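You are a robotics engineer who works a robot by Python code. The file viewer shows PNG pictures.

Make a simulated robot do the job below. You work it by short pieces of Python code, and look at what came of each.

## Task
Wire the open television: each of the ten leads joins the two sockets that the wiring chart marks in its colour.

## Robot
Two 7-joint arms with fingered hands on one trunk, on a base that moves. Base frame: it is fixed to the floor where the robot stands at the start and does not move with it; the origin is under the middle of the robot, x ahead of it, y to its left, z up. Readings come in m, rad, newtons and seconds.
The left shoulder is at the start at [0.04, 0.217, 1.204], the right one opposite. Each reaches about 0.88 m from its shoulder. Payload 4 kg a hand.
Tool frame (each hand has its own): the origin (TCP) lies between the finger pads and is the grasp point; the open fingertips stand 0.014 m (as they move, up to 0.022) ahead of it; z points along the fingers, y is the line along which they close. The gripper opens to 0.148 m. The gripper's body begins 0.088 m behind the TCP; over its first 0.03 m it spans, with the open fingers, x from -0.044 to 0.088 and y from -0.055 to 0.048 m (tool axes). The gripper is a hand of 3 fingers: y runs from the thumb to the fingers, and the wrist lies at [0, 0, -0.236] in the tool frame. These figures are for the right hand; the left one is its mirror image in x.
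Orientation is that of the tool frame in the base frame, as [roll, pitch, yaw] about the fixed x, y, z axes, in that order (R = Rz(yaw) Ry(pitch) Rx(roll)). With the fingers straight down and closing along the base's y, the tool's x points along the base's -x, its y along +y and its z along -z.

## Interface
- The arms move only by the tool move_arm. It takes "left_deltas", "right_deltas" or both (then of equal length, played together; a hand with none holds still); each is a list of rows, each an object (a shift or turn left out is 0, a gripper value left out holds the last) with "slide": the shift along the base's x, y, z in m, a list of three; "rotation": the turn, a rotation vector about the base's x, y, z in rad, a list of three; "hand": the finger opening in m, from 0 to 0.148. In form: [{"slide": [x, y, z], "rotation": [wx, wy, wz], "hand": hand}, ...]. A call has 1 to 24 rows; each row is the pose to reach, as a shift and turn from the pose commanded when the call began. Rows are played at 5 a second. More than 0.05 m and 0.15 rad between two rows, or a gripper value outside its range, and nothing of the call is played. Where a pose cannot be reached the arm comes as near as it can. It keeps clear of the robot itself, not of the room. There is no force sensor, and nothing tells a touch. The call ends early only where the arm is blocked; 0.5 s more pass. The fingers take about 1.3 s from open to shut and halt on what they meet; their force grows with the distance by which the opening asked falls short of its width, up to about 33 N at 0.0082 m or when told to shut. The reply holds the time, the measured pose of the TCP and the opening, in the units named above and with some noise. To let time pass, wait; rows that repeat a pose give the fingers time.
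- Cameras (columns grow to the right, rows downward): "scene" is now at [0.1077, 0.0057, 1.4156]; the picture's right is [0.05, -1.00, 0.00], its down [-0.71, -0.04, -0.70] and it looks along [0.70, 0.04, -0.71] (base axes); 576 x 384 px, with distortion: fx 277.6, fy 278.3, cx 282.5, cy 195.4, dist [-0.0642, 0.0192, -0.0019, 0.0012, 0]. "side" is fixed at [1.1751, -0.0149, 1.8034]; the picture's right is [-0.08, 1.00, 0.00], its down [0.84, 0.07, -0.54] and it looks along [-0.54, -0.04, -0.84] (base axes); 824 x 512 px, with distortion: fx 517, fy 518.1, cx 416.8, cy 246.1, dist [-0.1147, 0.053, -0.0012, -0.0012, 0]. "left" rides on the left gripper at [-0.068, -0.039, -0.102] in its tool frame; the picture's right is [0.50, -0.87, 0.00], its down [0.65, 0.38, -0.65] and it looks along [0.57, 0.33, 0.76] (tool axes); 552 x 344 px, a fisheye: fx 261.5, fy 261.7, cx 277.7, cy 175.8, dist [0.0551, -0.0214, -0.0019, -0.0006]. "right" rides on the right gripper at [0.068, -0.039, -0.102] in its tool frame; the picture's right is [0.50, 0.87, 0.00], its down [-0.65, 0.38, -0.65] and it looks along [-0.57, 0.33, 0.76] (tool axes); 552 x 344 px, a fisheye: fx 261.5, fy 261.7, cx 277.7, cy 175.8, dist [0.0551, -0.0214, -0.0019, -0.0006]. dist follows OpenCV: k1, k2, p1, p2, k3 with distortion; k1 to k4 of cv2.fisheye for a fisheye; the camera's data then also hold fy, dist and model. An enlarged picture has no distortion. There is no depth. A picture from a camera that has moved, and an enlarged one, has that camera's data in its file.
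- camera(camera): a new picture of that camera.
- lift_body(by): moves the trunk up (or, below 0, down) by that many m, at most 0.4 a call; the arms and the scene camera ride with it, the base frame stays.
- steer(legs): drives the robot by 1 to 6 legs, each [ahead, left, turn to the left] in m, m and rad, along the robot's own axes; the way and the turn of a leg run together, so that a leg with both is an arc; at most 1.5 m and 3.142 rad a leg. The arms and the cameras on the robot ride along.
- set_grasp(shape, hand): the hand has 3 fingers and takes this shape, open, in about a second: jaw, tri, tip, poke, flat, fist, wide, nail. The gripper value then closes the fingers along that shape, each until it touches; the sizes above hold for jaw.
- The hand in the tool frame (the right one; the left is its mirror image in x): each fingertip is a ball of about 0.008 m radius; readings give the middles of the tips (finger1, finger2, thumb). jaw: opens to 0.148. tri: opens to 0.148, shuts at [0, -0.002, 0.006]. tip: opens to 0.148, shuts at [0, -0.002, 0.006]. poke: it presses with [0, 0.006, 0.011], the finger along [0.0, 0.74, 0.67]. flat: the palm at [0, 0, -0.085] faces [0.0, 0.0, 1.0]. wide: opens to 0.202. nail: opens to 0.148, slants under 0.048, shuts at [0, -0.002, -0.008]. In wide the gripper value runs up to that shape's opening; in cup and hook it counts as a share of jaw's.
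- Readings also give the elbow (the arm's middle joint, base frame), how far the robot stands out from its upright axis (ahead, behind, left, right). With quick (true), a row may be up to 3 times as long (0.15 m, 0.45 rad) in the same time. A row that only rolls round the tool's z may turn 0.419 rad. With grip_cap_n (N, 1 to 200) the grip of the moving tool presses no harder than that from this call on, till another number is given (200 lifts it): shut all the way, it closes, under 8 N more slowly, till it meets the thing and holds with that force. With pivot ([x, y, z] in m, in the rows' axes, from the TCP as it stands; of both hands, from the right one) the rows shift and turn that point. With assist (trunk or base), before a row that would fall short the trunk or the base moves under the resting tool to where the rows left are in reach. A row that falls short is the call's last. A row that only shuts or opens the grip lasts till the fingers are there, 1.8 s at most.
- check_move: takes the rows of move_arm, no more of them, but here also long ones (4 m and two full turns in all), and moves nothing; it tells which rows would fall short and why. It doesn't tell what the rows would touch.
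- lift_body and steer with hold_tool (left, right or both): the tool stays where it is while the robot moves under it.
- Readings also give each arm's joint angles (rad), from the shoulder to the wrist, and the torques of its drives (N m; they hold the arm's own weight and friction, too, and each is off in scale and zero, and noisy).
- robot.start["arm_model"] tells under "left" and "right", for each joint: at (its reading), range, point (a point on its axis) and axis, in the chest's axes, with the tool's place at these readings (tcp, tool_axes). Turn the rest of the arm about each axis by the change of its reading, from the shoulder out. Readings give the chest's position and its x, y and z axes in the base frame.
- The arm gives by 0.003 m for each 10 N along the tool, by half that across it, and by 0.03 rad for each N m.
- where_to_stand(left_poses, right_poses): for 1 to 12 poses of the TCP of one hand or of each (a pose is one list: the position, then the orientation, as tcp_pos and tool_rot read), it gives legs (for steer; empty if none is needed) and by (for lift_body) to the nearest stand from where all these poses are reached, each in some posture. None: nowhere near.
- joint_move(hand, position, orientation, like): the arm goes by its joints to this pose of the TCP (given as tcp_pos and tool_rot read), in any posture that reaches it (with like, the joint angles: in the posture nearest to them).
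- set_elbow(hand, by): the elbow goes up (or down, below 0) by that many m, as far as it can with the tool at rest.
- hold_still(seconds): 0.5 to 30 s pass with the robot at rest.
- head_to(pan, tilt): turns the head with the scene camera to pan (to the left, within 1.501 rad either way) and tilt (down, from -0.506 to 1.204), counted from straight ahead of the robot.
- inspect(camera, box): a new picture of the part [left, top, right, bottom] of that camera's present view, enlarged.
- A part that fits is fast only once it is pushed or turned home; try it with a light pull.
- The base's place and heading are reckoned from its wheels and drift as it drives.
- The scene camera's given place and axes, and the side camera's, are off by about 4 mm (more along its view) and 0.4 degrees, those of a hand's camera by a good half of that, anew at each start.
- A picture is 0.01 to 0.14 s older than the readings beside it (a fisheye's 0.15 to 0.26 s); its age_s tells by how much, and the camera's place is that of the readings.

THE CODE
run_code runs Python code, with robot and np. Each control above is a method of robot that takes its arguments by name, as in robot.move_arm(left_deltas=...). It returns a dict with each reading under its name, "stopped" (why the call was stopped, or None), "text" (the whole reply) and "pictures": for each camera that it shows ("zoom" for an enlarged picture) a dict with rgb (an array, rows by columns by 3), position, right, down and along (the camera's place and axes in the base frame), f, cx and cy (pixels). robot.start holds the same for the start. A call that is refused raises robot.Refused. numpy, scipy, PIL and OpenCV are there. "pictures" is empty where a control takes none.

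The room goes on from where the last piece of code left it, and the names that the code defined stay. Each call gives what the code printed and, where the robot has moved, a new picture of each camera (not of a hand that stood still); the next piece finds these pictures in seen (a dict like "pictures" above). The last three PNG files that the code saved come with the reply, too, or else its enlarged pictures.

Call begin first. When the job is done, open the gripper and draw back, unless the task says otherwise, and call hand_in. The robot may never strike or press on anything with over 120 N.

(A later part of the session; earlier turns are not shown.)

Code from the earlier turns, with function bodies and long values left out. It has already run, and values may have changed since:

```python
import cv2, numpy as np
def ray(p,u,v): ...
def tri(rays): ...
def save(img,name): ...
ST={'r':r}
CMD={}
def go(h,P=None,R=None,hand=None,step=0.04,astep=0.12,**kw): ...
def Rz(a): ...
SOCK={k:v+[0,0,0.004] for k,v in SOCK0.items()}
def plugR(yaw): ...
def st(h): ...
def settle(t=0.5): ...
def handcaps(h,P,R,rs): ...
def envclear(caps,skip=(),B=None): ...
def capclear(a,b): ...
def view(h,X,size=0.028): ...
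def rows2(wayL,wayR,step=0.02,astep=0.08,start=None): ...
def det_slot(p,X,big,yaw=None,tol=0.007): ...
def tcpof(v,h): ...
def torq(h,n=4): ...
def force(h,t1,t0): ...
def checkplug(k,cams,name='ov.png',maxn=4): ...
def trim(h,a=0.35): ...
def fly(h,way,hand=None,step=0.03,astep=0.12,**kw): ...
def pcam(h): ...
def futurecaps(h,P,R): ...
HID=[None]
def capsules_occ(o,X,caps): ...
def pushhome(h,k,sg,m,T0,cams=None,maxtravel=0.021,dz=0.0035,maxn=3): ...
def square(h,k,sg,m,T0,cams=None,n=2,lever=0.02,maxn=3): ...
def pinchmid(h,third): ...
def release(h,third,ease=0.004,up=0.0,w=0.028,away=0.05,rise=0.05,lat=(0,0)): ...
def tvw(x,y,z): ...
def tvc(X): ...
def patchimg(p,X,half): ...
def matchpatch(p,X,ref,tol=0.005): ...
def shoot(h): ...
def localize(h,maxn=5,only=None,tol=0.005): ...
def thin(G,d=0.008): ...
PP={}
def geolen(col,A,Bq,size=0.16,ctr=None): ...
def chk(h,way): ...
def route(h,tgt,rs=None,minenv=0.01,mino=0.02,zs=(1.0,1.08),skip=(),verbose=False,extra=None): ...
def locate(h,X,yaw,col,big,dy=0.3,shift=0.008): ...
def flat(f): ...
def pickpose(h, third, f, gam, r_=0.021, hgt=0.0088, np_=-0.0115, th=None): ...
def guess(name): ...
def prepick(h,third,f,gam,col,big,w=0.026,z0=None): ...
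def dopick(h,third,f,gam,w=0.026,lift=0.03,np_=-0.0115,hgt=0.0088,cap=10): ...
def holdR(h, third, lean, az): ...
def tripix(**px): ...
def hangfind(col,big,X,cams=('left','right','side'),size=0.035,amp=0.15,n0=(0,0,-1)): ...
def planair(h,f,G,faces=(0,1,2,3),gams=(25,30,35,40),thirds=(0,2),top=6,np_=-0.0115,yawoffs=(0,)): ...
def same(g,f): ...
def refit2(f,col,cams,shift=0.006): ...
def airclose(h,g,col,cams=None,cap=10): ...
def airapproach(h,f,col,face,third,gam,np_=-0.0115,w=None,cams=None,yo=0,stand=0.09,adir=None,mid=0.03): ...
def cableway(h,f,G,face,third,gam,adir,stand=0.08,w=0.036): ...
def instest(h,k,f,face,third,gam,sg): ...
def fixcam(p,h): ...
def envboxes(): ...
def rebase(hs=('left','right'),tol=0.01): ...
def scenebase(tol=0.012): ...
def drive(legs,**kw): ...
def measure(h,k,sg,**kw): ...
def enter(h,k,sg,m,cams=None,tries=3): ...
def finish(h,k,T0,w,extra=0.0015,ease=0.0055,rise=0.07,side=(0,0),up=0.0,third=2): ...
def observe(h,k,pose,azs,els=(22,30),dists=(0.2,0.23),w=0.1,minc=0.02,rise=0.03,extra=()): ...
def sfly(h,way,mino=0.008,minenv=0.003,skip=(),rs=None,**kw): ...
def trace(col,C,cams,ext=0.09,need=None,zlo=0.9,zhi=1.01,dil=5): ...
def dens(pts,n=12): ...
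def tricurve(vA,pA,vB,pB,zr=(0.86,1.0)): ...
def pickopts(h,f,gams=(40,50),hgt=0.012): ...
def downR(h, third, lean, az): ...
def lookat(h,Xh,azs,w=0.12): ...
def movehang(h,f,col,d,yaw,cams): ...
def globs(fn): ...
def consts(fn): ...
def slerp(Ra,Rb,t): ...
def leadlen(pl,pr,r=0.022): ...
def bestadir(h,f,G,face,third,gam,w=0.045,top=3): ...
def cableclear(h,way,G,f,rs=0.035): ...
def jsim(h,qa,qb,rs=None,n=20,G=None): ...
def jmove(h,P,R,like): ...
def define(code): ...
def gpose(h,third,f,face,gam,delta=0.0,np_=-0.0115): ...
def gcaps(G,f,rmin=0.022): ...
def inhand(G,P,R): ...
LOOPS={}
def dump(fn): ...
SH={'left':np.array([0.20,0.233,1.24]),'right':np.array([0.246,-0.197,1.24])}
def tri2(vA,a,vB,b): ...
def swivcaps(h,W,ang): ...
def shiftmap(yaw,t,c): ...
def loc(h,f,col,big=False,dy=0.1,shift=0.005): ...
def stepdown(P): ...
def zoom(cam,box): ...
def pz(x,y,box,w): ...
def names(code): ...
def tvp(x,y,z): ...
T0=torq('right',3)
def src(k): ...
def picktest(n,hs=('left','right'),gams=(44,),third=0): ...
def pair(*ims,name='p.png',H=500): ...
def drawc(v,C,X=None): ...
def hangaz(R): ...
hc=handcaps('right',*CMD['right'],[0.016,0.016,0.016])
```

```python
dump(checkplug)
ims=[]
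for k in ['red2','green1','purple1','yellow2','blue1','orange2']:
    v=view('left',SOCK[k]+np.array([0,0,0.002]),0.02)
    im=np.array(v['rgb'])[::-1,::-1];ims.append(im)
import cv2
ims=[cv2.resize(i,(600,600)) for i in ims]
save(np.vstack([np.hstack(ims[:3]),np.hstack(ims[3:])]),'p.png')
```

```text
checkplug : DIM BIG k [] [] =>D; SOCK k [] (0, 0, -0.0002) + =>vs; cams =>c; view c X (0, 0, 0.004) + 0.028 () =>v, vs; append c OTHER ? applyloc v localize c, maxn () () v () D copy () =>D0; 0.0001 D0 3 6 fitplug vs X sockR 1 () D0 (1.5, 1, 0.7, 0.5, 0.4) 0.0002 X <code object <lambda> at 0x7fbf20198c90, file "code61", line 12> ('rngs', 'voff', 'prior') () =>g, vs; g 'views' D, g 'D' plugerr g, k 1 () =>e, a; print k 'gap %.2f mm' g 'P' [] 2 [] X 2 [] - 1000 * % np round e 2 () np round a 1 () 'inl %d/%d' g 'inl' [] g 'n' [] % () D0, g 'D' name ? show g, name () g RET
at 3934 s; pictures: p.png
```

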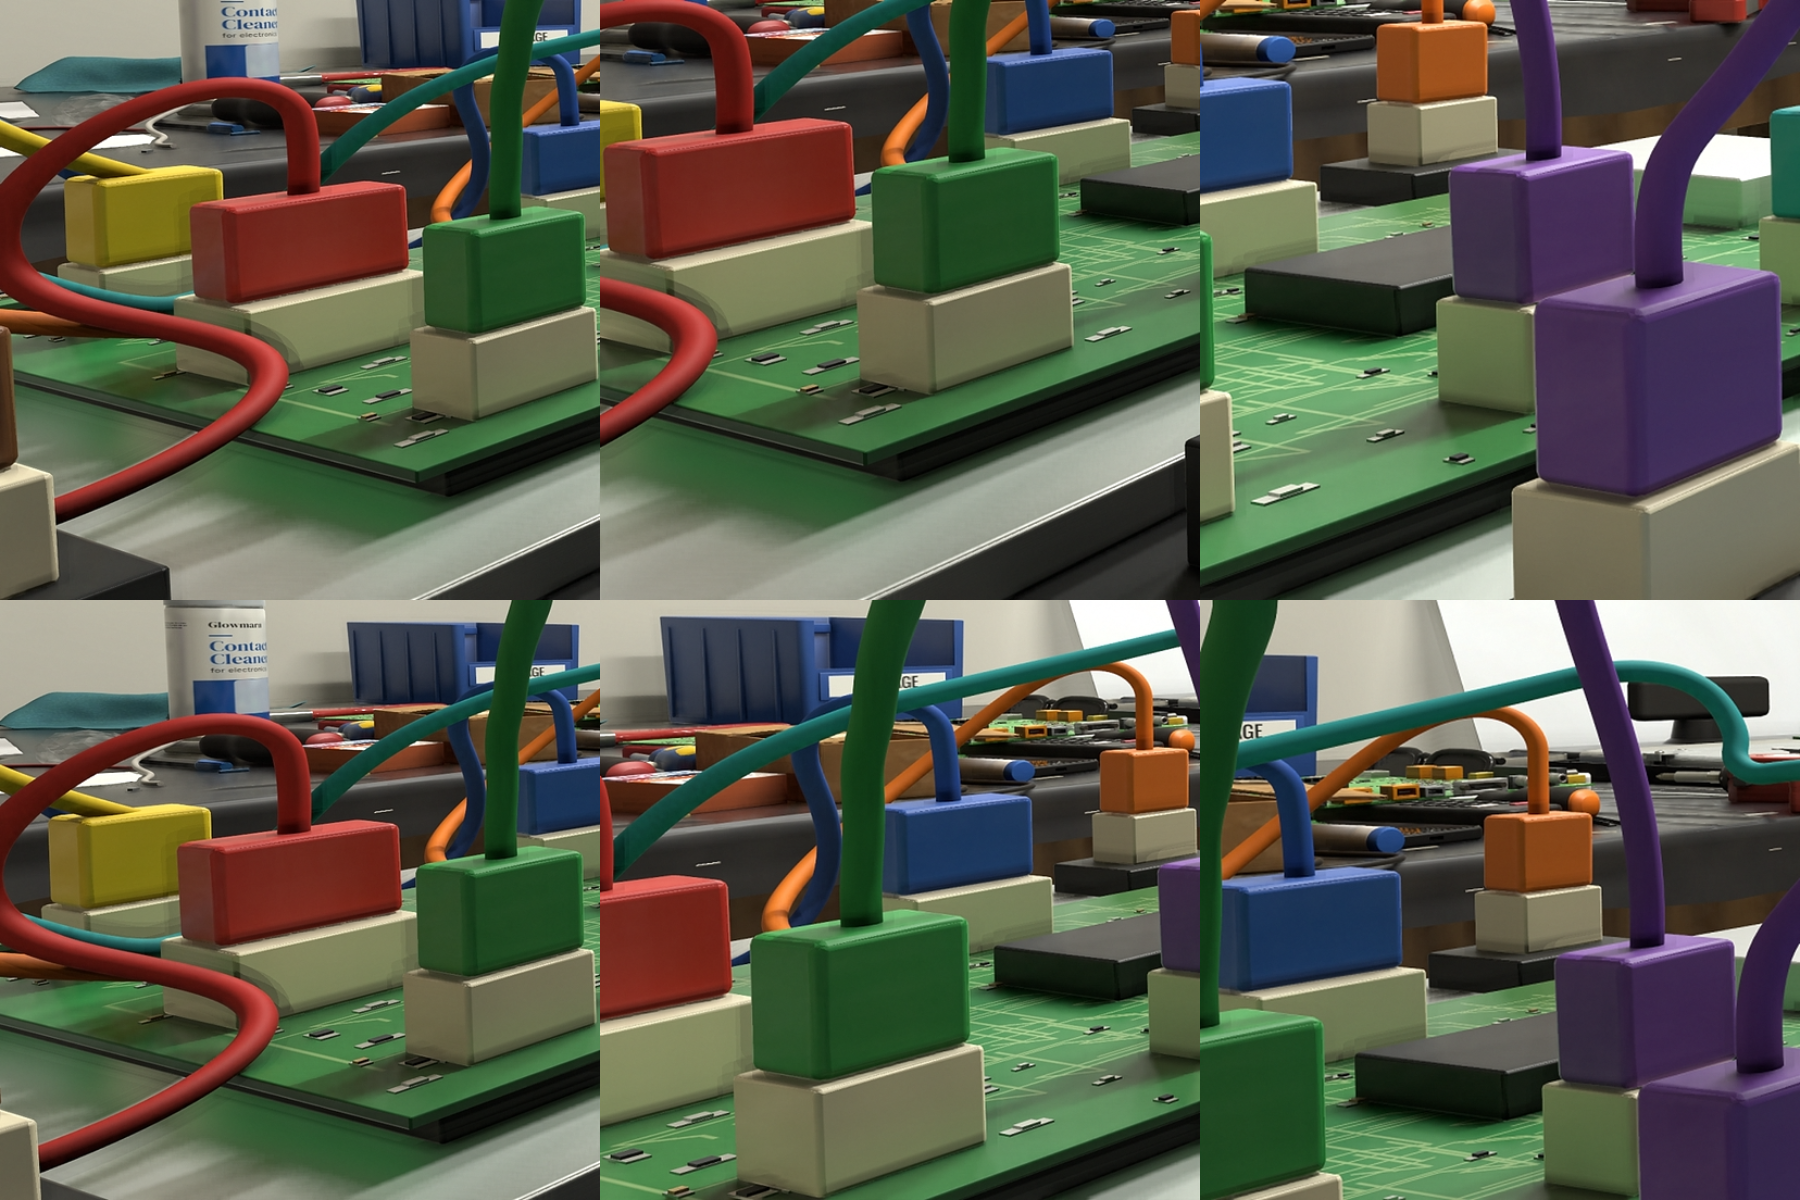

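```python
Rl=downR('left',0,np.radians(40),np.radians(120))
for rho in (0,60,120,180,240,300):
    R=Rl@Rz(np.radians(rho));P=np.array([0.55,0.38,1.12])
    q=armok('left',[(CMD['left'][0]+np.array([-0.01,0,0.08]),CMD['left'][1]),((CMD['left'][0]+P)/2+np.array([0,0,0.05]),slerp(CMD['left'][1],R,0.5)),(P,R)])
    print(rho,np.degrees(rollof(CMD['left'][1],R,False)).round(),None if q is None else q.round(2))
src('armok');src('planswap2');dump(picktest);dump(guess)
```

```text
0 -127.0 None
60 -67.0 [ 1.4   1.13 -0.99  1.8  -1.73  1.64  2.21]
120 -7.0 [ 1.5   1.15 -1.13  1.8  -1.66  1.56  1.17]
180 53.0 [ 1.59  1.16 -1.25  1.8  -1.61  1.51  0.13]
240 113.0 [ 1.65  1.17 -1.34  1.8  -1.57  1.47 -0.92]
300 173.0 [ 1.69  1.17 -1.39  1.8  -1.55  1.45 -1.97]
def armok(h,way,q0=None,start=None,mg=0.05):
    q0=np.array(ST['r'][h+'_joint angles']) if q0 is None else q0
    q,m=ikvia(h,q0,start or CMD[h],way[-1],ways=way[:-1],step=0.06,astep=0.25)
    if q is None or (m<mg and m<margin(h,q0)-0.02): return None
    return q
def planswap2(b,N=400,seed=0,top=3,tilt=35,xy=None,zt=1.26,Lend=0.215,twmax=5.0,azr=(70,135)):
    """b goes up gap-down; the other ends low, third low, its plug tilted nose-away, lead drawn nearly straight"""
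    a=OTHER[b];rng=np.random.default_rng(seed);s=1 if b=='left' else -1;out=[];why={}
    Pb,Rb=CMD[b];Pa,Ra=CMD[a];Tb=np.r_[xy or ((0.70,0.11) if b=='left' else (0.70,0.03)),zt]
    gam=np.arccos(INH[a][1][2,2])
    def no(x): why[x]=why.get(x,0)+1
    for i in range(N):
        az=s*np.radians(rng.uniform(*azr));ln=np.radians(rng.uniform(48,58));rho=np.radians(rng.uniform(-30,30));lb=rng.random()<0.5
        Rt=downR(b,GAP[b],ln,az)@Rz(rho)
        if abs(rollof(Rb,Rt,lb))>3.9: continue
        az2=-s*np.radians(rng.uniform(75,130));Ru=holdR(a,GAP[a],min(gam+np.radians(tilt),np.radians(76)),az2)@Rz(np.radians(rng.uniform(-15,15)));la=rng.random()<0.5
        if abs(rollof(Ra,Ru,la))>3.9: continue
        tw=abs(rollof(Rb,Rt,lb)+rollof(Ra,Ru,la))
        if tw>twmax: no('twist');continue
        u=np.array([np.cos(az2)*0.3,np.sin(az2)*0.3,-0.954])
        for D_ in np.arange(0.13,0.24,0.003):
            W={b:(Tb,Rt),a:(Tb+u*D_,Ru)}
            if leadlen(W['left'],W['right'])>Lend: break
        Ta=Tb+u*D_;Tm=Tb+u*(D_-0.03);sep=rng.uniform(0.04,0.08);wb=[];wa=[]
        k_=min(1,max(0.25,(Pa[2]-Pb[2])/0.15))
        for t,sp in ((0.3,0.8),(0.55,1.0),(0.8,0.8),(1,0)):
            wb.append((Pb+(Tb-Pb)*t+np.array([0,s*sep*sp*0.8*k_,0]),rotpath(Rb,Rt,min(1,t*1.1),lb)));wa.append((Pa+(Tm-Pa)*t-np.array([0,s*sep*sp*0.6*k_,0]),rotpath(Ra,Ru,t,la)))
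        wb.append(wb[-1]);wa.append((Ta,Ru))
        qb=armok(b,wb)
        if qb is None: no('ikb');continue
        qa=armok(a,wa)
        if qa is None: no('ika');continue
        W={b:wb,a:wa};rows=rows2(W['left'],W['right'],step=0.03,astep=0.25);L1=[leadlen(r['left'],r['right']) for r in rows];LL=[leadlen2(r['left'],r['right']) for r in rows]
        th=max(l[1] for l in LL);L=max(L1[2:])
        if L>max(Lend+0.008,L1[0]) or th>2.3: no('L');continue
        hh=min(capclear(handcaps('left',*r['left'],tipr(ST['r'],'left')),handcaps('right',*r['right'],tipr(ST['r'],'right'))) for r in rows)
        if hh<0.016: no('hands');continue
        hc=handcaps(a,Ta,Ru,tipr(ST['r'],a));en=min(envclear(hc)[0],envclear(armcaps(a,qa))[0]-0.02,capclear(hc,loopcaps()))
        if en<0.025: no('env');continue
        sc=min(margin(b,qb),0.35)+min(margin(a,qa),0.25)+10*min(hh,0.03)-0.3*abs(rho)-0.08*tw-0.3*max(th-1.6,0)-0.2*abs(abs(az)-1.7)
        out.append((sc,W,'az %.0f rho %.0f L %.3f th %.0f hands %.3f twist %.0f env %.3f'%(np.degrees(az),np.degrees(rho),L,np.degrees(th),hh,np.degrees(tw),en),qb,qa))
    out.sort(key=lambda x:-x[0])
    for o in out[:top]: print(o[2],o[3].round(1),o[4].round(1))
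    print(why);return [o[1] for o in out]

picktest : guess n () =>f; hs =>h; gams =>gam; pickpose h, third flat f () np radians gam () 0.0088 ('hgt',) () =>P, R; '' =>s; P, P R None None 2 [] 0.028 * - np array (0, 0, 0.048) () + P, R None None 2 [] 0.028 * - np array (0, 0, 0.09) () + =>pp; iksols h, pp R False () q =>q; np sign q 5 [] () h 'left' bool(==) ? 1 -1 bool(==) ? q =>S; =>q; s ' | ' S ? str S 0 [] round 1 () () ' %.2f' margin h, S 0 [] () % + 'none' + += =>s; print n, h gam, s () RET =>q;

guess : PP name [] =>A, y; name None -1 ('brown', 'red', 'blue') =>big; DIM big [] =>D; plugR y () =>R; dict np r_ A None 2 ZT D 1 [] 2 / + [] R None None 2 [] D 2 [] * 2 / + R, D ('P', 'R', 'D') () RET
at 3934 s; pictures: none, as the robot has not moved
```

```python
R=Rl@Rz(np.radians(120));P=np.array([0.55,0.38,1.12])
Wl=[(CMD['left'][0]+np.array([-0.02,0,0.08]),CMD['left'][1]),((CMD['left'][0]+P)/2+np.array([-0.02,0,0.06]),slerp(CMD['left'][1],R,0.5)),(P,R)]
print(ev(rows2(Wl,[CMD['right']]*3,step=0.02)))
print(run1('left',Wl,step=0.02))
vS=zoom('side',[380,180,640,420]);vC=zoom('scene',[200,120,400,300])
pair(vS['rgb'],vC['rgb'],H=850);print(vS['rgb'].shape,vC['rgb'].shape)
```

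```text
{'env': (0.0703, 'plug_purple2'), 'hands': 0.0708, 'dist': 0, 'arm': (0.146, 'table'), 'body': 0.201, 'ikleft': True, 'qleft': array([ 1.5 ,  1.15, -1.13,  1.8 , -1.66,  1.57,  1.17]), 'ikright': True, 'qright': array([ 1.79,  0.6 , -1.6 ,  1.58,  2.18, -1.92, -0.42]), 'L': 0.0, 'th': 0, 'loops': 0.047}
left tcp [0.5516, 0.3807, 1.1213] q [1.478, 1.152, -1.108, 1.817, -1.669, 1.566, 1.18] elbow [0.2405, 0.6229, 1.2007] w 0.0002 tips r [0.0075 0.0077 0.0039]
True
(511, 824, 3) (384, 576, 3)
at 3954 s; pictures: scene, left, side, p.png
```

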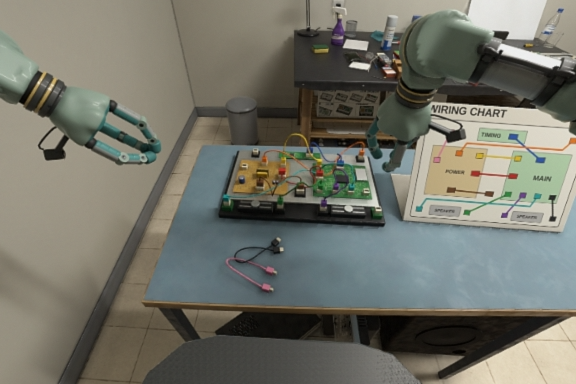

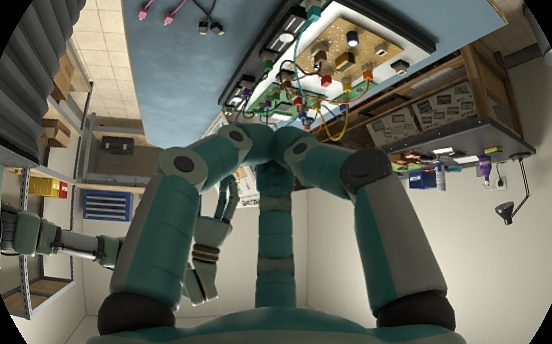

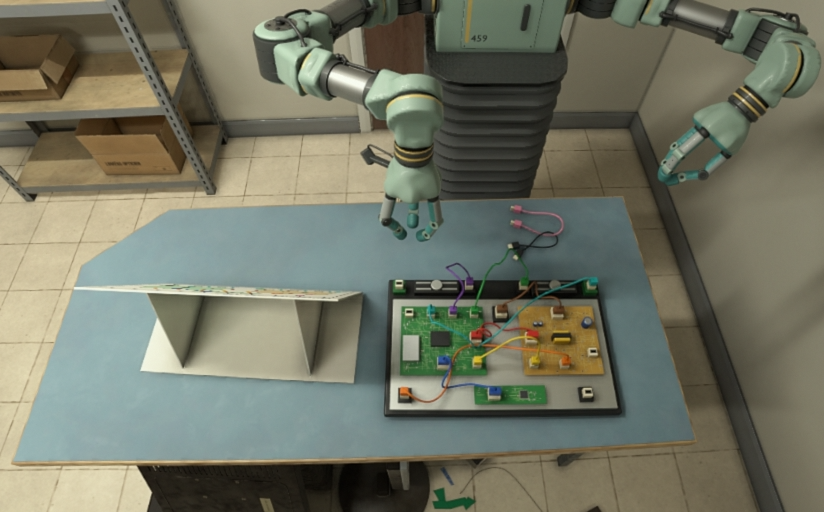

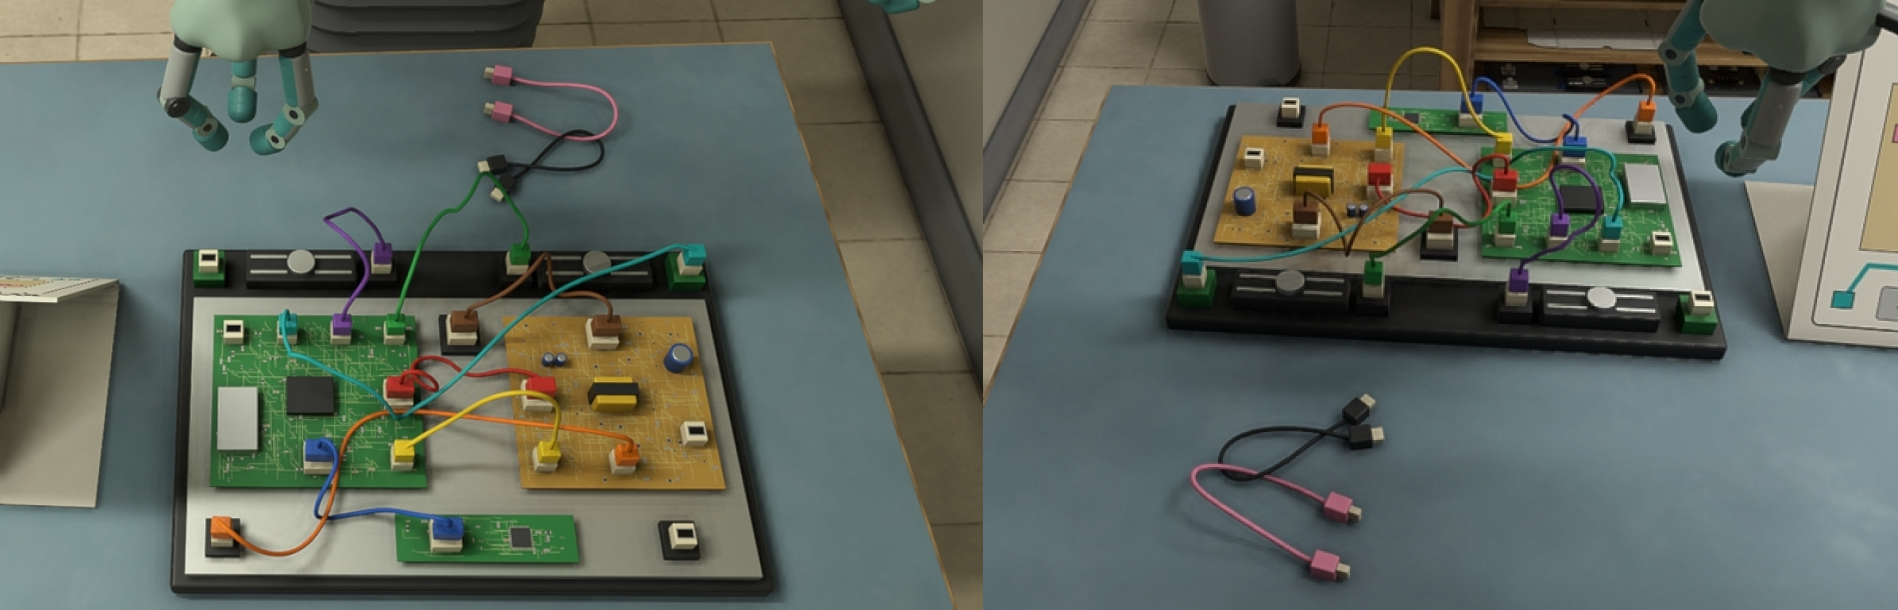

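```python
pa=np.array([(288,322),(286,313),(289,352),(340,378),(385,400),(400,417),(440,392),(500,332),(560,291),(620,268),(675,246),(693,252)])/1.193
pb=(np.array([(1612,222),(1619,200),(1615,172),(1600,152),(1550,148),(1510,160),(1490,180),(1450,170),(1400,198),(1340,238),(1280,256),(1200,260)])-[983,0])/1.589
LOOPS['teal']=tricurve2(vS,pa,vC,pb)
vS2=zoom('side',[500,200,570,270]);vC2=zoom('scene',[218,230,298,298])
pair(vS2['rgb'],vC2['rgb'],H=600);print(vS2['rgb'].shape,vC2['rgb'].shape)
print({k:v for k,v in PP.items() if k[:4] in('blac','pink')});dump(plugR);dump(tripix)
```

```text
length 0.449 [(62, -128, 904), (64, -130, 923), (85, -129, 925), (102, -124, 931), (112, -109, 935), (120, -90, 930), (126, -71, 922), (132, -54, 910), (134, -42, 896), (124, -28, 891), (115, -12, 902), (106, 1, 914), (90, 16, 917), (77, 30, 916), (64, 46, 913), (51, 62, 909), (38, 78, 905), (27, 96, 901), (18, 116, 901), (10, 135, 899), (3, 154, 903), (-2, 174, 908), (-1, 193, 905)]
(511, 824, 3) (384, 576, 3)
{'pinkA': (array([0.4494, 0.1553, 0.86  ]), np.float64(-1.3567615639617072)), 'pinkB': (array([0.4886, 0.1586, 0.86  ]), np.float64(-1.6090299697553918)), 'blackA': (array([0.5569, 0.2443, 0.86  ]), np.float64(0.15179938559038328)), 'blackB': (array([0.5436, 0.283 , 0.86  ]), np.float64(0.3518877681198033))}
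plugR : np array np cos yaw () np sin yaw () 0 () =>n; np array (0, 0, 1.0) () =>w; np array np cross w, n () w, n () T RET

tripix : tri px items () c uv =>c, uv; ray fixcam seen c [] c () uv () () =>uv; =>c; () =>X, e; print 'tri' X np round np array e () 1000 * 1 () () X RET =>uv; =>c;
at 3954 s; pictures: p.png
```

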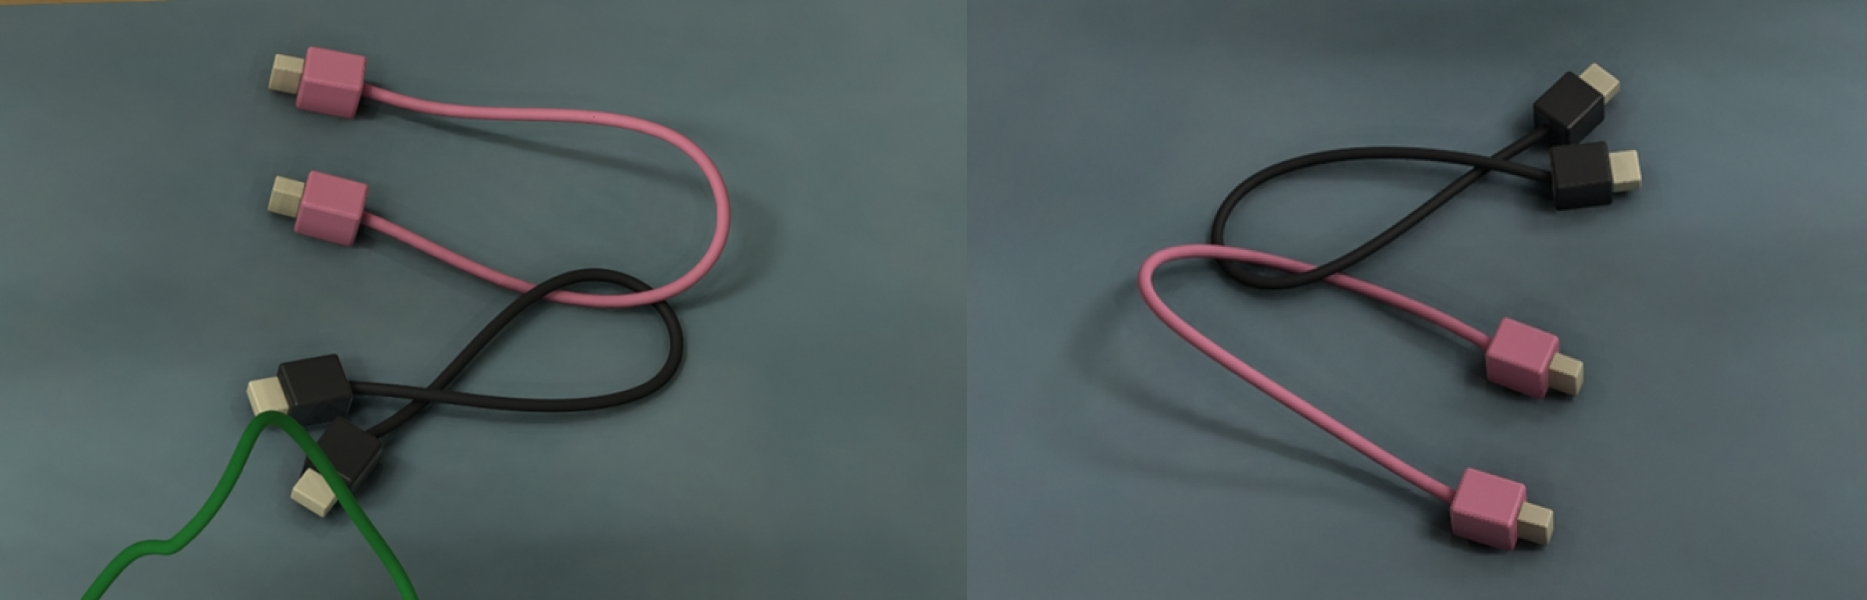

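```python
src('sockopts');src('standat');src('gtable');src('plan2');src('mkd')
```

```text
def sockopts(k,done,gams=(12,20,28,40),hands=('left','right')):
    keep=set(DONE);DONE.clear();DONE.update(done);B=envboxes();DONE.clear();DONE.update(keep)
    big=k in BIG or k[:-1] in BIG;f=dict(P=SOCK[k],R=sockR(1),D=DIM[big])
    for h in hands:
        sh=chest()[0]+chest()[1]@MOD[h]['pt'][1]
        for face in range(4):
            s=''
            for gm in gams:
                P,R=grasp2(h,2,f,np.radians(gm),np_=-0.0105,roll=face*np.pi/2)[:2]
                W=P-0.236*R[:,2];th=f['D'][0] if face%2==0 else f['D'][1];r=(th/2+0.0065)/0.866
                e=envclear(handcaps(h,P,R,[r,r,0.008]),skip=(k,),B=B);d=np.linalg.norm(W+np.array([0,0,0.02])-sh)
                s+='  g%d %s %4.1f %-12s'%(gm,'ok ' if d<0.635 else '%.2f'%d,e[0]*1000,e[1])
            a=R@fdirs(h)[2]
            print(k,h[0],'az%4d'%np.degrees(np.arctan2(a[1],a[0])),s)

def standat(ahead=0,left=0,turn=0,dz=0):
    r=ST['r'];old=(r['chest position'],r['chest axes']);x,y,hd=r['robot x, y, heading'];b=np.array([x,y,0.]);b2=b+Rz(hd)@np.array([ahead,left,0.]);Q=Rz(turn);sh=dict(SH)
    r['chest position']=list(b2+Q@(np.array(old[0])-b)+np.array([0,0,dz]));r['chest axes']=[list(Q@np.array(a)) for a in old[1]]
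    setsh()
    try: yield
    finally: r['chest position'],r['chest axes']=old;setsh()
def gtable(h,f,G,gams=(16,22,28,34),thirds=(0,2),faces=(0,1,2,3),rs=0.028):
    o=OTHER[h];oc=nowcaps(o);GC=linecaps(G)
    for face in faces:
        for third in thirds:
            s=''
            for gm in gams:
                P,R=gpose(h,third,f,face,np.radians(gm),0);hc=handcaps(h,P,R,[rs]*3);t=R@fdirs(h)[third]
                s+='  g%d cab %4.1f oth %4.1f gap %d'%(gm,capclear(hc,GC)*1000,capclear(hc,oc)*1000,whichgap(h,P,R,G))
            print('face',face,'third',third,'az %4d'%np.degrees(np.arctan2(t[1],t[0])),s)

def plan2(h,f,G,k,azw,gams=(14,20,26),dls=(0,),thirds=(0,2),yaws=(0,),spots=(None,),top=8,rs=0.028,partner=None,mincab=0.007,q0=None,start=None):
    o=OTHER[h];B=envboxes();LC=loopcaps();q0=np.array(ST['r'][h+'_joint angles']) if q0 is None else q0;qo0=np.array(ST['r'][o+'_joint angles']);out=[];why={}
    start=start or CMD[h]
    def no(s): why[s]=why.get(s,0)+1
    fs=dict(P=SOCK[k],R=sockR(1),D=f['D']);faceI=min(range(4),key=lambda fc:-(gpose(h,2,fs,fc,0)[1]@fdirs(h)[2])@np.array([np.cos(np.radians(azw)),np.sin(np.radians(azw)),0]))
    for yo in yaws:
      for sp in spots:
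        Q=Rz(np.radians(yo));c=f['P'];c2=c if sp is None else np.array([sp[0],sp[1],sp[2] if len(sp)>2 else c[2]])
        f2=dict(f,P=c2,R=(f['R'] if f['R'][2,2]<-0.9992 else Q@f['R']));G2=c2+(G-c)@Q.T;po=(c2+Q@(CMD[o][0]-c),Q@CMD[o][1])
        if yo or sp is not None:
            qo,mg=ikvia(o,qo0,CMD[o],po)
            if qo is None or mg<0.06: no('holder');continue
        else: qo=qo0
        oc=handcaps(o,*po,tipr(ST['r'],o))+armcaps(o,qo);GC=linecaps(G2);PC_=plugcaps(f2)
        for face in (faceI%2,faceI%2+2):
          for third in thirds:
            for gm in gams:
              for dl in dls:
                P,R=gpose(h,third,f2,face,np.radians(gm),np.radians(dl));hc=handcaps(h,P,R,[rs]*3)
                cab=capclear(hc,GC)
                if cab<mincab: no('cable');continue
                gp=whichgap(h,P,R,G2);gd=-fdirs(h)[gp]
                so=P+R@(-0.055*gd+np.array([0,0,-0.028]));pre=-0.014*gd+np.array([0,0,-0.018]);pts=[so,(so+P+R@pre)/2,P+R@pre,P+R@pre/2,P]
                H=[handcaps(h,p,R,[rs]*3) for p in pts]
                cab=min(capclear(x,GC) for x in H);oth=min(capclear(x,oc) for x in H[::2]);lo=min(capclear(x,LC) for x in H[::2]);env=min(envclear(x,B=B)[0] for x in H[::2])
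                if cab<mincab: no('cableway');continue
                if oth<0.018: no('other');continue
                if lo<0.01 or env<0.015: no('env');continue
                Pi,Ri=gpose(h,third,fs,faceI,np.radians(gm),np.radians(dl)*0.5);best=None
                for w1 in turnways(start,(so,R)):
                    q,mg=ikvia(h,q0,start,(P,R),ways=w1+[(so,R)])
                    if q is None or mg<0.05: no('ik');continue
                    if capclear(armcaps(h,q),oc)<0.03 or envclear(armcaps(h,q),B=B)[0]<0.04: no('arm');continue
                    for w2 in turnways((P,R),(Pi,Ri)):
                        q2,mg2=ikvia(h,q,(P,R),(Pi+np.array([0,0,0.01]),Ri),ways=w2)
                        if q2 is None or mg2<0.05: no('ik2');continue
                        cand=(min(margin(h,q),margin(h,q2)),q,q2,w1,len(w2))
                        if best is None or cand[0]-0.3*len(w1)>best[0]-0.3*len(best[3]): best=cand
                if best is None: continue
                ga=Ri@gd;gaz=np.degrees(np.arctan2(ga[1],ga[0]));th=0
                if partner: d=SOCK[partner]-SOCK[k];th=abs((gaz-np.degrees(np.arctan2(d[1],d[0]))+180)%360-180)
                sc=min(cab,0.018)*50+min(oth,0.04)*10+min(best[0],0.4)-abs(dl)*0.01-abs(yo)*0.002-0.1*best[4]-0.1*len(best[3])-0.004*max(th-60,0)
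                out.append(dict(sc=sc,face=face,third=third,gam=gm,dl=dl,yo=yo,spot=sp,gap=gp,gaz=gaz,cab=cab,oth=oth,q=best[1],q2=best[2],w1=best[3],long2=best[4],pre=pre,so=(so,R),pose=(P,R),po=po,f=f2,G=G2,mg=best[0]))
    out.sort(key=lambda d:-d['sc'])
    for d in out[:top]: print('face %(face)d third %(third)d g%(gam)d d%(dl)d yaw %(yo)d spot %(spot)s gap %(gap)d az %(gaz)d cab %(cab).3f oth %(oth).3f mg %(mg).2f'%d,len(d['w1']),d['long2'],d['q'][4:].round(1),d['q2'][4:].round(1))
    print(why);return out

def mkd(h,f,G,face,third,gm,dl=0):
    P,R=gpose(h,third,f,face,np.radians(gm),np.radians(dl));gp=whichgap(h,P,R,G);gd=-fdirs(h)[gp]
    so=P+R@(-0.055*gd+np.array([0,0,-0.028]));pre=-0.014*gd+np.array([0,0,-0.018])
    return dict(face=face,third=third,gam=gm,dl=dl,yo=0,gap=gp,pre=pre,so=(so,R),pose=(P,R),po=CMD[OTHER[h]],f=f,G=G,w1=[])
at 3954 s; pictures: none, as the robot has not moved
```

```python
define('''
def reachtab(ks,stands,gams=(12,18,24,32),done=(),third=2):
    keep=set(DONE);DONE.update(done);B=envboxes();DONE.clear();DONE.update(keep);LC=loopcaps()
    for k in ks:
        f=dict(P=SOCK[k],R=sockR(1),D=DIM[False])
        for h in ('left','right'):
            for face in range(4):
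                for gm in gams:
                    P,R=gpose(h,third,f,face,np.radians(gm),0);th=f['D'][0] if face%2==0 else f['D'][1];r=(th/2+0.0065)/0.866;rs=[r]*3;rs[third]=0.008
                    hc=handcaps(h,P,R,rs);e=envclear(hc,skip=(k,),B=B);lo=capclear(hc,LC);a=R@fdirs(h)[third];s=''
                    if e[0]<0.0005: continue
                    ok=False
                    for sd in stands:
                        with standat(*sd):
                            d=np.linalg.norm(P-0.236*R[:,2]+np.array([0,0,0.01])-SH[h]);s+=' %.3f'%d;ok|=d<0.645
                    if ok: print(k,h[0],'az%4d'%np.degrees(np.arctan2(a[1],a[0])),'g%d'%gm,'env %.0f %-13s loops %2.0f'%(e[0]*1000,e[1],lo*1000),s)
''')
print(SOCK['pink1'].round(3),SOCK['pink2'].round(3),SH,ST['r']['robot x, y, heading'])
stands=[(0.1,0,0,0),(0.1,0,0.15,0),(0.1,0,0.3,0),(0.1,0,0.45,0)]
reachtab(['pink1','pink2'],stands,third=0)
```

```text
[0.799 0.284 0.896] [0.878 0.268 0.896] {'left': array([0.0937, 0.2889, 1.2043]), 'right': array([ 0.1332, -0.1424,  1.2041])} [0.0726, 0.0712, 0.091]
pink1 l az  94 g12 env 11 power         loops 42  0.603 0.636 0.668 0.700
pink1 l az  94 g18 env 9 power         loops 44  0.604 0.637 0.669 0.701
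pink1 l az  94 g24 env 8 power         loops 46  0.607 0.639 0.671 0.704
pink1 l az  94 g32 env 6 power         loops 47  0.612 0.643 0.676 0.708
pink1 l az -85 g12 env 9 trafo         loops 11  0.614 0.646 0.678 0.709
pink1 l az -85 g18 env 7 trafo         loops  9  0.619 0.652 0.683 0.713
pink1 l az -85 g24 env 7 trafo         loops  9  0.626 0.658 0.689 0.719
pink1 l az -85 g32 env 5 plug_orange1  loops  6  0.636 0.668 0.699 0.728
pink1 l az-175 g12 env 9 cap           loops 21  0.549 0.581 0.614 0.645
pink1 l az-175 g18 env 6 cap           loops 23  0.525 0.558 0.590 0.621
pink1 l az-175 g24 env 2 cap           loops 24  0.504 0.536 0.568 0.599
pink1 r az  94 g12 env 11 power         loops 42  0.736 0.705 0.672 0.639
pink1 r az -85 g12 env 9 trafo         loops 11  0.675 0.643 0.609 0.576
pink1 r az -85 g18 env 7 trafo         loops  9  0.665 0.632 0.599 0.565
pink1 r az -85 g24 env 7 trafo         loops  9  0.656 0.623 0.589 0.556
pink1 r az -85 g32 env 5 plug_orange1  loops  6  0.646 0.613 0.580 0.547
pink1 r az-175 g12 env 9 cap           loops 21  0.656 0.625 0.592 0.559
pink1 r az-175 g18 env 6 cap           loops 23  0.637 0.606 0.573 0.540
pink1 r az-175 g24 env 2 cap           loops 24  0.620 0.589 0.556 0.523
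pink2 l az-175 g12 env 17 power         loops 28  0.628 0.661 0.693 0.724
pink2 l az-175 g18 env 14 power         loops 27  0.605 0.637 0.669 0.700
pink2 l az-175 g24 env 11 power         loops 25  0.583 0.615 0.647 0.678
pink2 l az-175 g32 env 6 power         loops 25  0.556 0.588 0.620 0.651
pink2 r az -85 g12 env 18 plate         loops 40  0.735 0.702 0.668 0.636
pink2 r az -85 g18 env 16 plate         loops 38  0.726 0.693 0.659 0.627
pink2 r az -85 g24 env 15 plate         loops 35  0.718 0.685 0.652 0.620
pink2 r az -85 g32 env 13 plate         loops 24  0.710 0.677 0.644 0.612
pink2 r az-175 g12 env 17 power         loops 18  0.709 0.677 0.644 0.611
pink2 r az-175 g18 env 14 power         loops 17  0.689 0.657 0.624 0.591
pink2 r az-175 g24 env 11 power         loops 19  0.670 0.638 0.605 0.572
pink2 r az-175 g32 env 6 power         loops 24  0.648 0.616 0.583 0.550
at 3954 s; pictures: none, as the robot has not moved
```

```python
def t2(a,b):
    X,e=tri([ray(vS2,*(np.array(a)/1.1735)),ray(vC2,*((np.array(b)-[967,0])/1.5625))]);return X,np.round(np.array(e)*1000,1)
for nm,bs,bc,ns,nc in [('pinkA',(332,82),(1488,508),(285,74),(1535,523)),('pinkB',(332,208),(1522,358),(285,196),(1566,374)),('blackA',(315,388),(1581,176),(266,398),(1626,171)),('blackB',(342,455),(1568,108),(313,493),(1599,83))]:
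    B_,e1=t2(bs,bc);N_,e2=t2(ns,nc);yw=np.arctan2(*(N_-B_)[1::-1]);print(nm,B_.round(4),N_.round(4),e1,e2,round(yw,3),PP[nm])
    PP[nm]=(B_,yw)
picktest('pinkA',('left',))
dump(prepick);dump(dopick)
```

```text
pinkA [0.4457 0.1585 0.8549] [0.4437 0.1463 0.8545] [0.3 0.3] [0.6 0.6] -1.732 (array([0.4494, 0.1553, 0.86  ]), np.float64(-1.3567615639617072))
pinkB [0.4872 0.1575 0.8544] [0.4843 0.1454 0.8545] [0.2 0.2] [0.4 0.4] -1.804 (array([0.4886, 0.1586, 0.86  ]), np.float64(-1.6090299697553918))
blackA [0.5441 0.1516 0.8537] [0.5478 0.1394 0.853 ] [0.1 0.1] [0.2 0.2] -1.277 (array([0.5569, 0.2443, 0.86  ]), np.float64(0.15179938559038328))
blackB [0.5648 0.1582 0.8548] [0.5757 0.151  0.853 ] [0.3 0.3] [0.4 0.4] -0.584 (array([0.5436, 0.283 , 0.86  ]), np.float64(0.3518877681198033))
pinkA left 44  | [ 1.7  0.7 -2.3  2.  -0.8  0.4  2.6] 0.26 | [ 1.7  0.8 -2.2  2.  -1.   0.7  2.8] 0.22 | [ 0.6  0.4 -0.2  2.1 -2.6  2.6  2.5] 0.23
prepick : pickpose h, third flat f () gam, w 2 / 0.008 + ('r_',) () =>P, R; P, R None None 2 [] 0.028 * - (0, 0, 0.008) + =>pre; route h, pre (0, 0, 0.04) + R 0.022 ('rs',) () =>way; way ? RET grip h, w 2 10 ('n', 'grip_cap_n') () fly h, way () ? RET fly h, pre R 0.012 ('step',) () settle () trim h 0.5 () st h () locate h, f 'P' [] f 'R' [] None None 2 [] f 'D' [] 2 [] * 2 / - np arctan2 f 'R' [] (1, 2) [] f 'R' [] (0, 2) [] () col, big 0.1 0.005 ('dy', 'shift') () =>g; show g () print 'vs first fix' g 'P' [] f 'P' [] - 1000 * () g RET

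dopick : pickpose h, third flat f () gam, w 2 / 0.008 + np_, hgt ('r_', 'np_', 'hgt') () =>P, R; go h, P (0, 0, 0.013) + np r_ R None 2 2 [] 0 [] 0.004 * - R 0.008 ('step',) () go h, P R 0.004 ('step',) () settle () print 'at grasp' TR ST 'r' [] h () 0 [] P - 1000 * () f 'D' [] 0 [] 0.0045 + =>w1; CMD h [] =>P0, R0_; 0.5 w, w1 - * 2 / np cos gam () * =>dz; upd robot move_arm () h '_deltas' + ((0, 0.5), (0.3, 1), (0.7, 1), (1, 1), (1, 1)) a b =>a; =>b; 0 0 dz neg a * w, w1 w - b * + ('slide', 'hand') =>b; =>a; 'grip_cap_n' cap () () =>r; P0 0 0 dz neg + R0_ CMD h go h CMD h [] 0 [] (0, 0, -0.001) + 0.0 ('hand',) () grip h 0.0 3 ('n',) () settle () TR ST 'r' [] h () =>Pm; =>Rm; print 'tips in plug' np array ST 'r' [] h '_fingertips' + [] () t =>t; np round f 'R' [] T Pm Rm t @ + f 'P' [] - @ 1000 * 1 () tolist () =>t; () Rm T f 'P' [] Pm - @ Rm T f 'R' [] @ INH h go h CMD h [] 0 [] 0 0 lift + 0.006 ('step',) () settle () st h () RET =>b; =>a; =>t;
at 3954 s; pictures: none, as the robot has not moved
```

```python
picktest('pinkA',('left',),gams=(46,50))
g=gopick('left','pinkA',0,46)
```

```text
pinkA left 46  | [ 0.6  0.6 -0.7  2.  -2.2  1.8  2.8] 0.22 | [ 1.8  0.8 -2.3  2.  -0.9  0.6  2.8] 0.21 | [ 0.6  0.4 -0.3  2.1 -2.7  2.6  2.5] 0.19
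pinkA left 50  | [ 0.6  0.6 -0.7  2.  -2.3  1.8  2.8] 0.18 | [ 2.   0.6 -2.4  2.1 -0.8  0.5  2.8] 0.14 | [ 2.   0.7 -2.4  2.1 -0.8  0.6  2.8] 0.18
left roll -90 penalty 0.72 {'other': 0.27, 'loops': 0.147, 'env': 0.068, 'mg': 0.03, 'q': array([ 0.8,  0.7, -0.8,  2. , -2. ,  1.7,  2.9]), 'arms': 0.303, 'armenv': 0.104} 199
at 3954 s; pictures: none, as the robot has not moved
```

```python
print([j['range'] for j in robot.start['arm_model']['left']['joints']] if 'joints' in robot.start['arm_model']['left'] else robot.start['arm_model']['left'].keys())
for sd in [(0,0,0.2,0),(0,0,0.3,0),(0,0,-0.2,0),(-0.06,0,0,0),(-0.06,0,0.3,0),(0,0,0,0.06)]:
    print(sd)
    with standat(*sd): picktest('pinkA',('left',),gams=(46,))
picktest('pinkB',('left',),gams=(46,))
```

```text
dict_keys(['at', 'range', 'point', 'axis', 'slides', 'tcp', 'tool_axes'])
(0, 0, 0.2, 0)
pinkA left 46  | [ 0.7  0.4 -0.8  1.8 -2.2  1.8  2.7] 0.34 | [ 1.7  0.5 -2.1  1.9 -0.9  0.8  2.7] 0.29 | [ 1.8  0.5 -2.1  1.9 -0.9  0.8  2.7] 0.27
(0, 0, 0.3, 0)
pinkA left 46  | [ 0.8  0.3 -0.9  1.7 -2.3  1.9  2.6] 0.40 | [ 1.7  0.4 -2.   1.8 -0.9  0.8  2.7] 0.34 | [ 1.8  0.4 -2.   1.8 -0.9  0.9  2.7] 0.32
(0, 0, -0.2, 0)
pinkA left 46  | [ 0.2  0.4 -0.1  2.1 -2.7  2.3  2.5] 0.21 | [ 0.4  0.5 -0.1  2.2 -2.6  2.5  2.5] 0.29 | [ 0.5  0.5 -0.   2.2 -2.6  2.6  2.6] 0.28
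(-0.06, 0, 0, 0)
pinkA left 46  | [ 1.6  0.6 -2.2  1.7 -0.9  0.7  2.6] 0.39 | [ 1.7  0.7 -2.1  1.8 -0.9  0.8  2.7] 0.34 | [ 1.8  0.7 -2.1  1.8 -0.9  0.9  2.7] 0.31
(-0.06, 0, 0.3, 0)
pinkA left 46  | [ 1.5  0.3 -2.   1.4 -0.9  0.9  2.5] 0.54 | [ 1.6  0.3 -2.   1.5 -0.9  1.   2.5] 0.51 | [ 1.7  0.3 -2.   1.5 -0.9  1.1  2.5] 0.49
(0, 0, 0, 0.06)
pinkA left 46  | [ 0.5  0.6 -0.7  1.9 -2.2  1.7  2.7] 0.33 | [ 1.7  0.7 -2.3  2.  -0.9  0.5  2.7] 0.28 | [ 1.8  0.7 -2.3  2.  -0.9  0.6  2.8] 0.23
pinkB left 46  | [ 0.7  0.5 -0.8  1.8 -2.2  1.8  2.6] 0.39 | [ 0.8  0.6 -0.7  1.8 -2.1  1.9  2.7] 0.34 | [ 1.7  0.7 -2.   1.9 -1.   1.   2.7] 0.30
at 3954 s; pictures: none, as the robot has not moved
```

```python
dump(drive);dump(rebase)
drive([[-0.06,0,0]]);setsh();print(ST['r']['robot x, y, heading']);st('left');st('right')
rebase(hs=('right',),tol=0.015);rebase(hs=('right',),tol=0.015)
```

```text
drive : upd robot steer () 'legs' legs kw () () =>r; print r 'stopped' [] problems r () r 'robot x, y, heading' [] r 'chest position' [] () resync 'left' () resync 'right' () r RET

rebase : =>A; =>Bq; hs =>h; localize h 5 tol ('tol',) () =>L; print h, L 'ks' [] round L 'rms' [] 3 () L 'x' [] 1000 * () len L 'ks' [] () 3 bool(>=) ? L 'rms' [] 0.12 bool(<) ? L 'ks' [] =>k; isinstance k str () ? SOCK k [] tvw k 883.2 () () =>X, A; append X () Bq append L 'dR' [] T X, L 'c' [] - L 't' [] - @ L 'c' [] + () A ? print 'no fix' () RET np array A () =>A; np array Bq () =>Bq, A; mean 0 () =>c, Bq; mean 0 () c - =>t; 0 t 2 A, c - =>a, Bq; Bq mean 0 () - =>b; np sum a None None 0 [] b None None 1 [] * a None None 1 [] b None None 0 [] * - () np sum a None None None 2 [] 2 ** () / =>yaw; print 'map shift' t 1000 * yaw 1000 * () shiftmap yaw, t c () RET

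None [] [0.0176, 0.0634, 0.091] [0.0228, 0.066, 1.2023]
[0.0174, 0.0634, 0.091]
left tcp [0.4917, 0.3754, 1.1191] q [1.477, 1.152, -1.108, 1.819, -1.669, 1.564, 1.182] elbow [0.1765, 0.6215, 1.2003] w 0.0002 tips r [0.0075 0.0077 0.0039]
right tcp [0.609, -0.0739, 1.0679] q [1.789, 0.614, -1.599, 1.602, 2.176, -1.909, -0.414] elbow [0.3993, -0.3041, 1.2693] w 0.0194 tips r [0.0169 0.0173 0.0182]
right ['black2', 'black1', (92, -180)] 0.018 [-0.1696  0.8257  2.2892 -3.6484  8.2786 -0.2615]
map shift [ 1.645  -0.1437  0.    ] 0.5075933068082282
right ['black2', 'black1', (92, -180)] 0.023 [ 1.3898  0.8569  2.609  -6.0052  8.7549  0.9089]
map shift [0.1679 0.1021 0.    ] -0.4292184940700107
at 3958 s; pictures: scene, right, left, side, 8514_zoom.png, 8515_zoom.png, 8516_zoom.png
```

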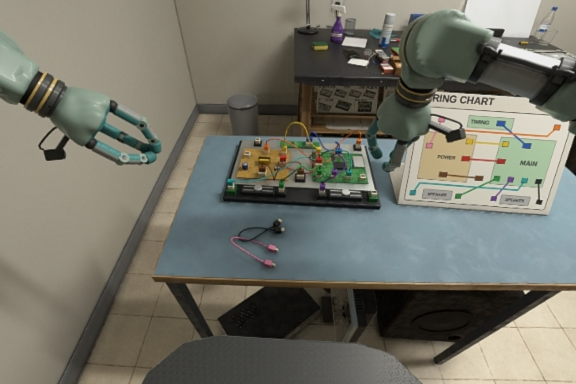

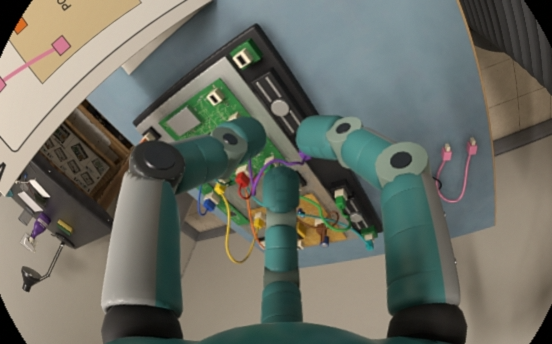

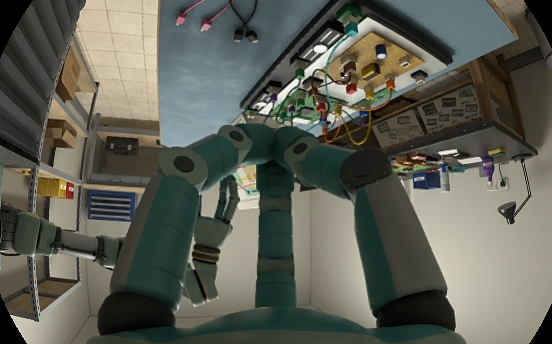

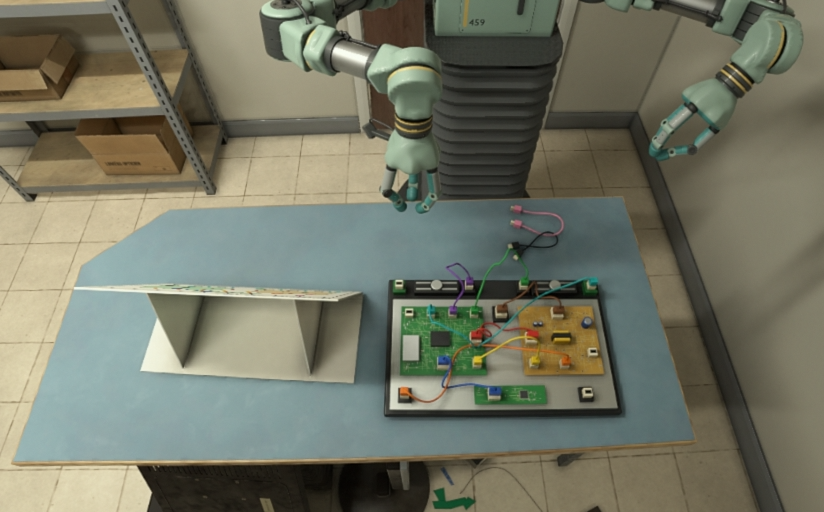

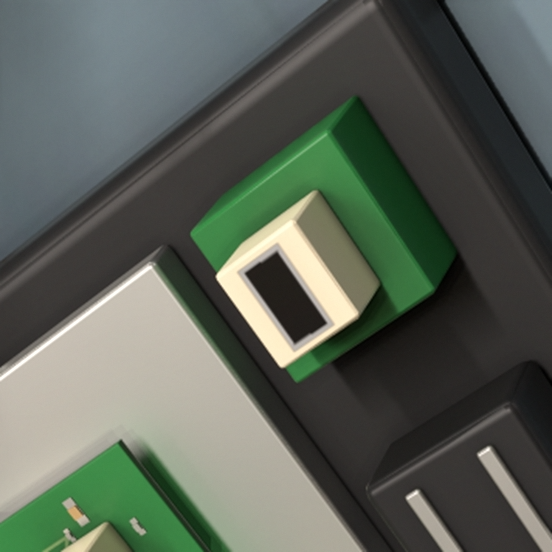

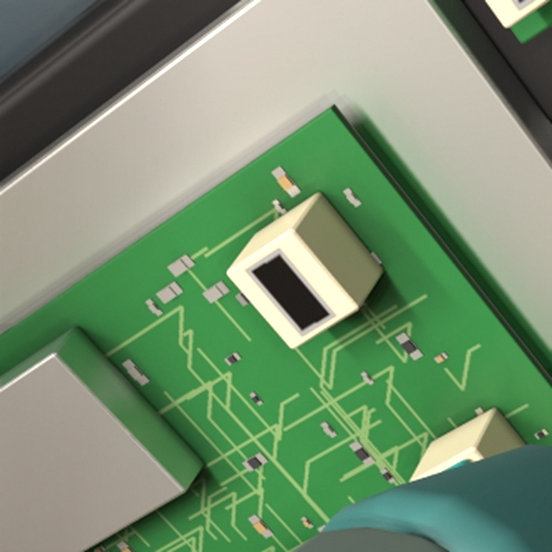

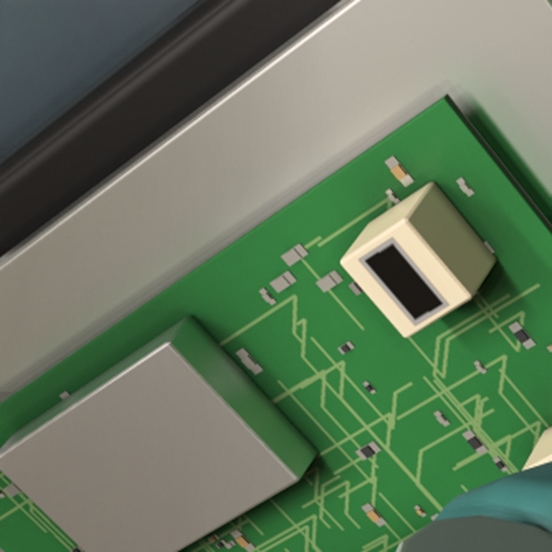

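```python
g=gopick('left','pinkA',0,46)
```

```text
left roll -90 penalty 0.00 {'other': 0.247, 'loops': 0.147, 'env': 0.068, 'mg': 0.12, 'q': array([ 1.1,  0.8, -1.2,  1.8, -1.7,  1.4,  2.8]), 'arms': 0.303, 'armenv': 0.183} 0
left tcp [0.4511, 0.1808, 0.9407] q [1.117, 0.759, -1.197, 1.815, -1.688, 1.408, 2.852] elbow [0.2723, 0.5377, 1.0898] w 0.0273 tips r [0.0208 0.0205 0.0206]
route 1 {'ik': True, 'env': (0.0681, 'table'), 'other': 0.2581, 'arm': (0.1804, 'table'), 'q': array([ 1.11,  0.75, -1.2 ,  1.79, -1.68,  1.41,  2.84])}
left tcp [0.45, 0.1795, 0.8981] q [1.047, 0.742, -1.222, 1.766, -1.709, 1.356, 2.803] elbow [0.2682, 0.529, 1.0657] w 0.0273 tips r [0.0208 0.0205 0.0206]
P [0.446  0.1475 0.8568] n [-0.1642 -0.9864 -0.0013] w [-0.0012 -0.0012  1.    ] inl 84/85 rms 0.037
vs first fix [-0.2178 -3.1173 -0.0424]
at 3981 s; pictures: scene, left, side, ov.png
```

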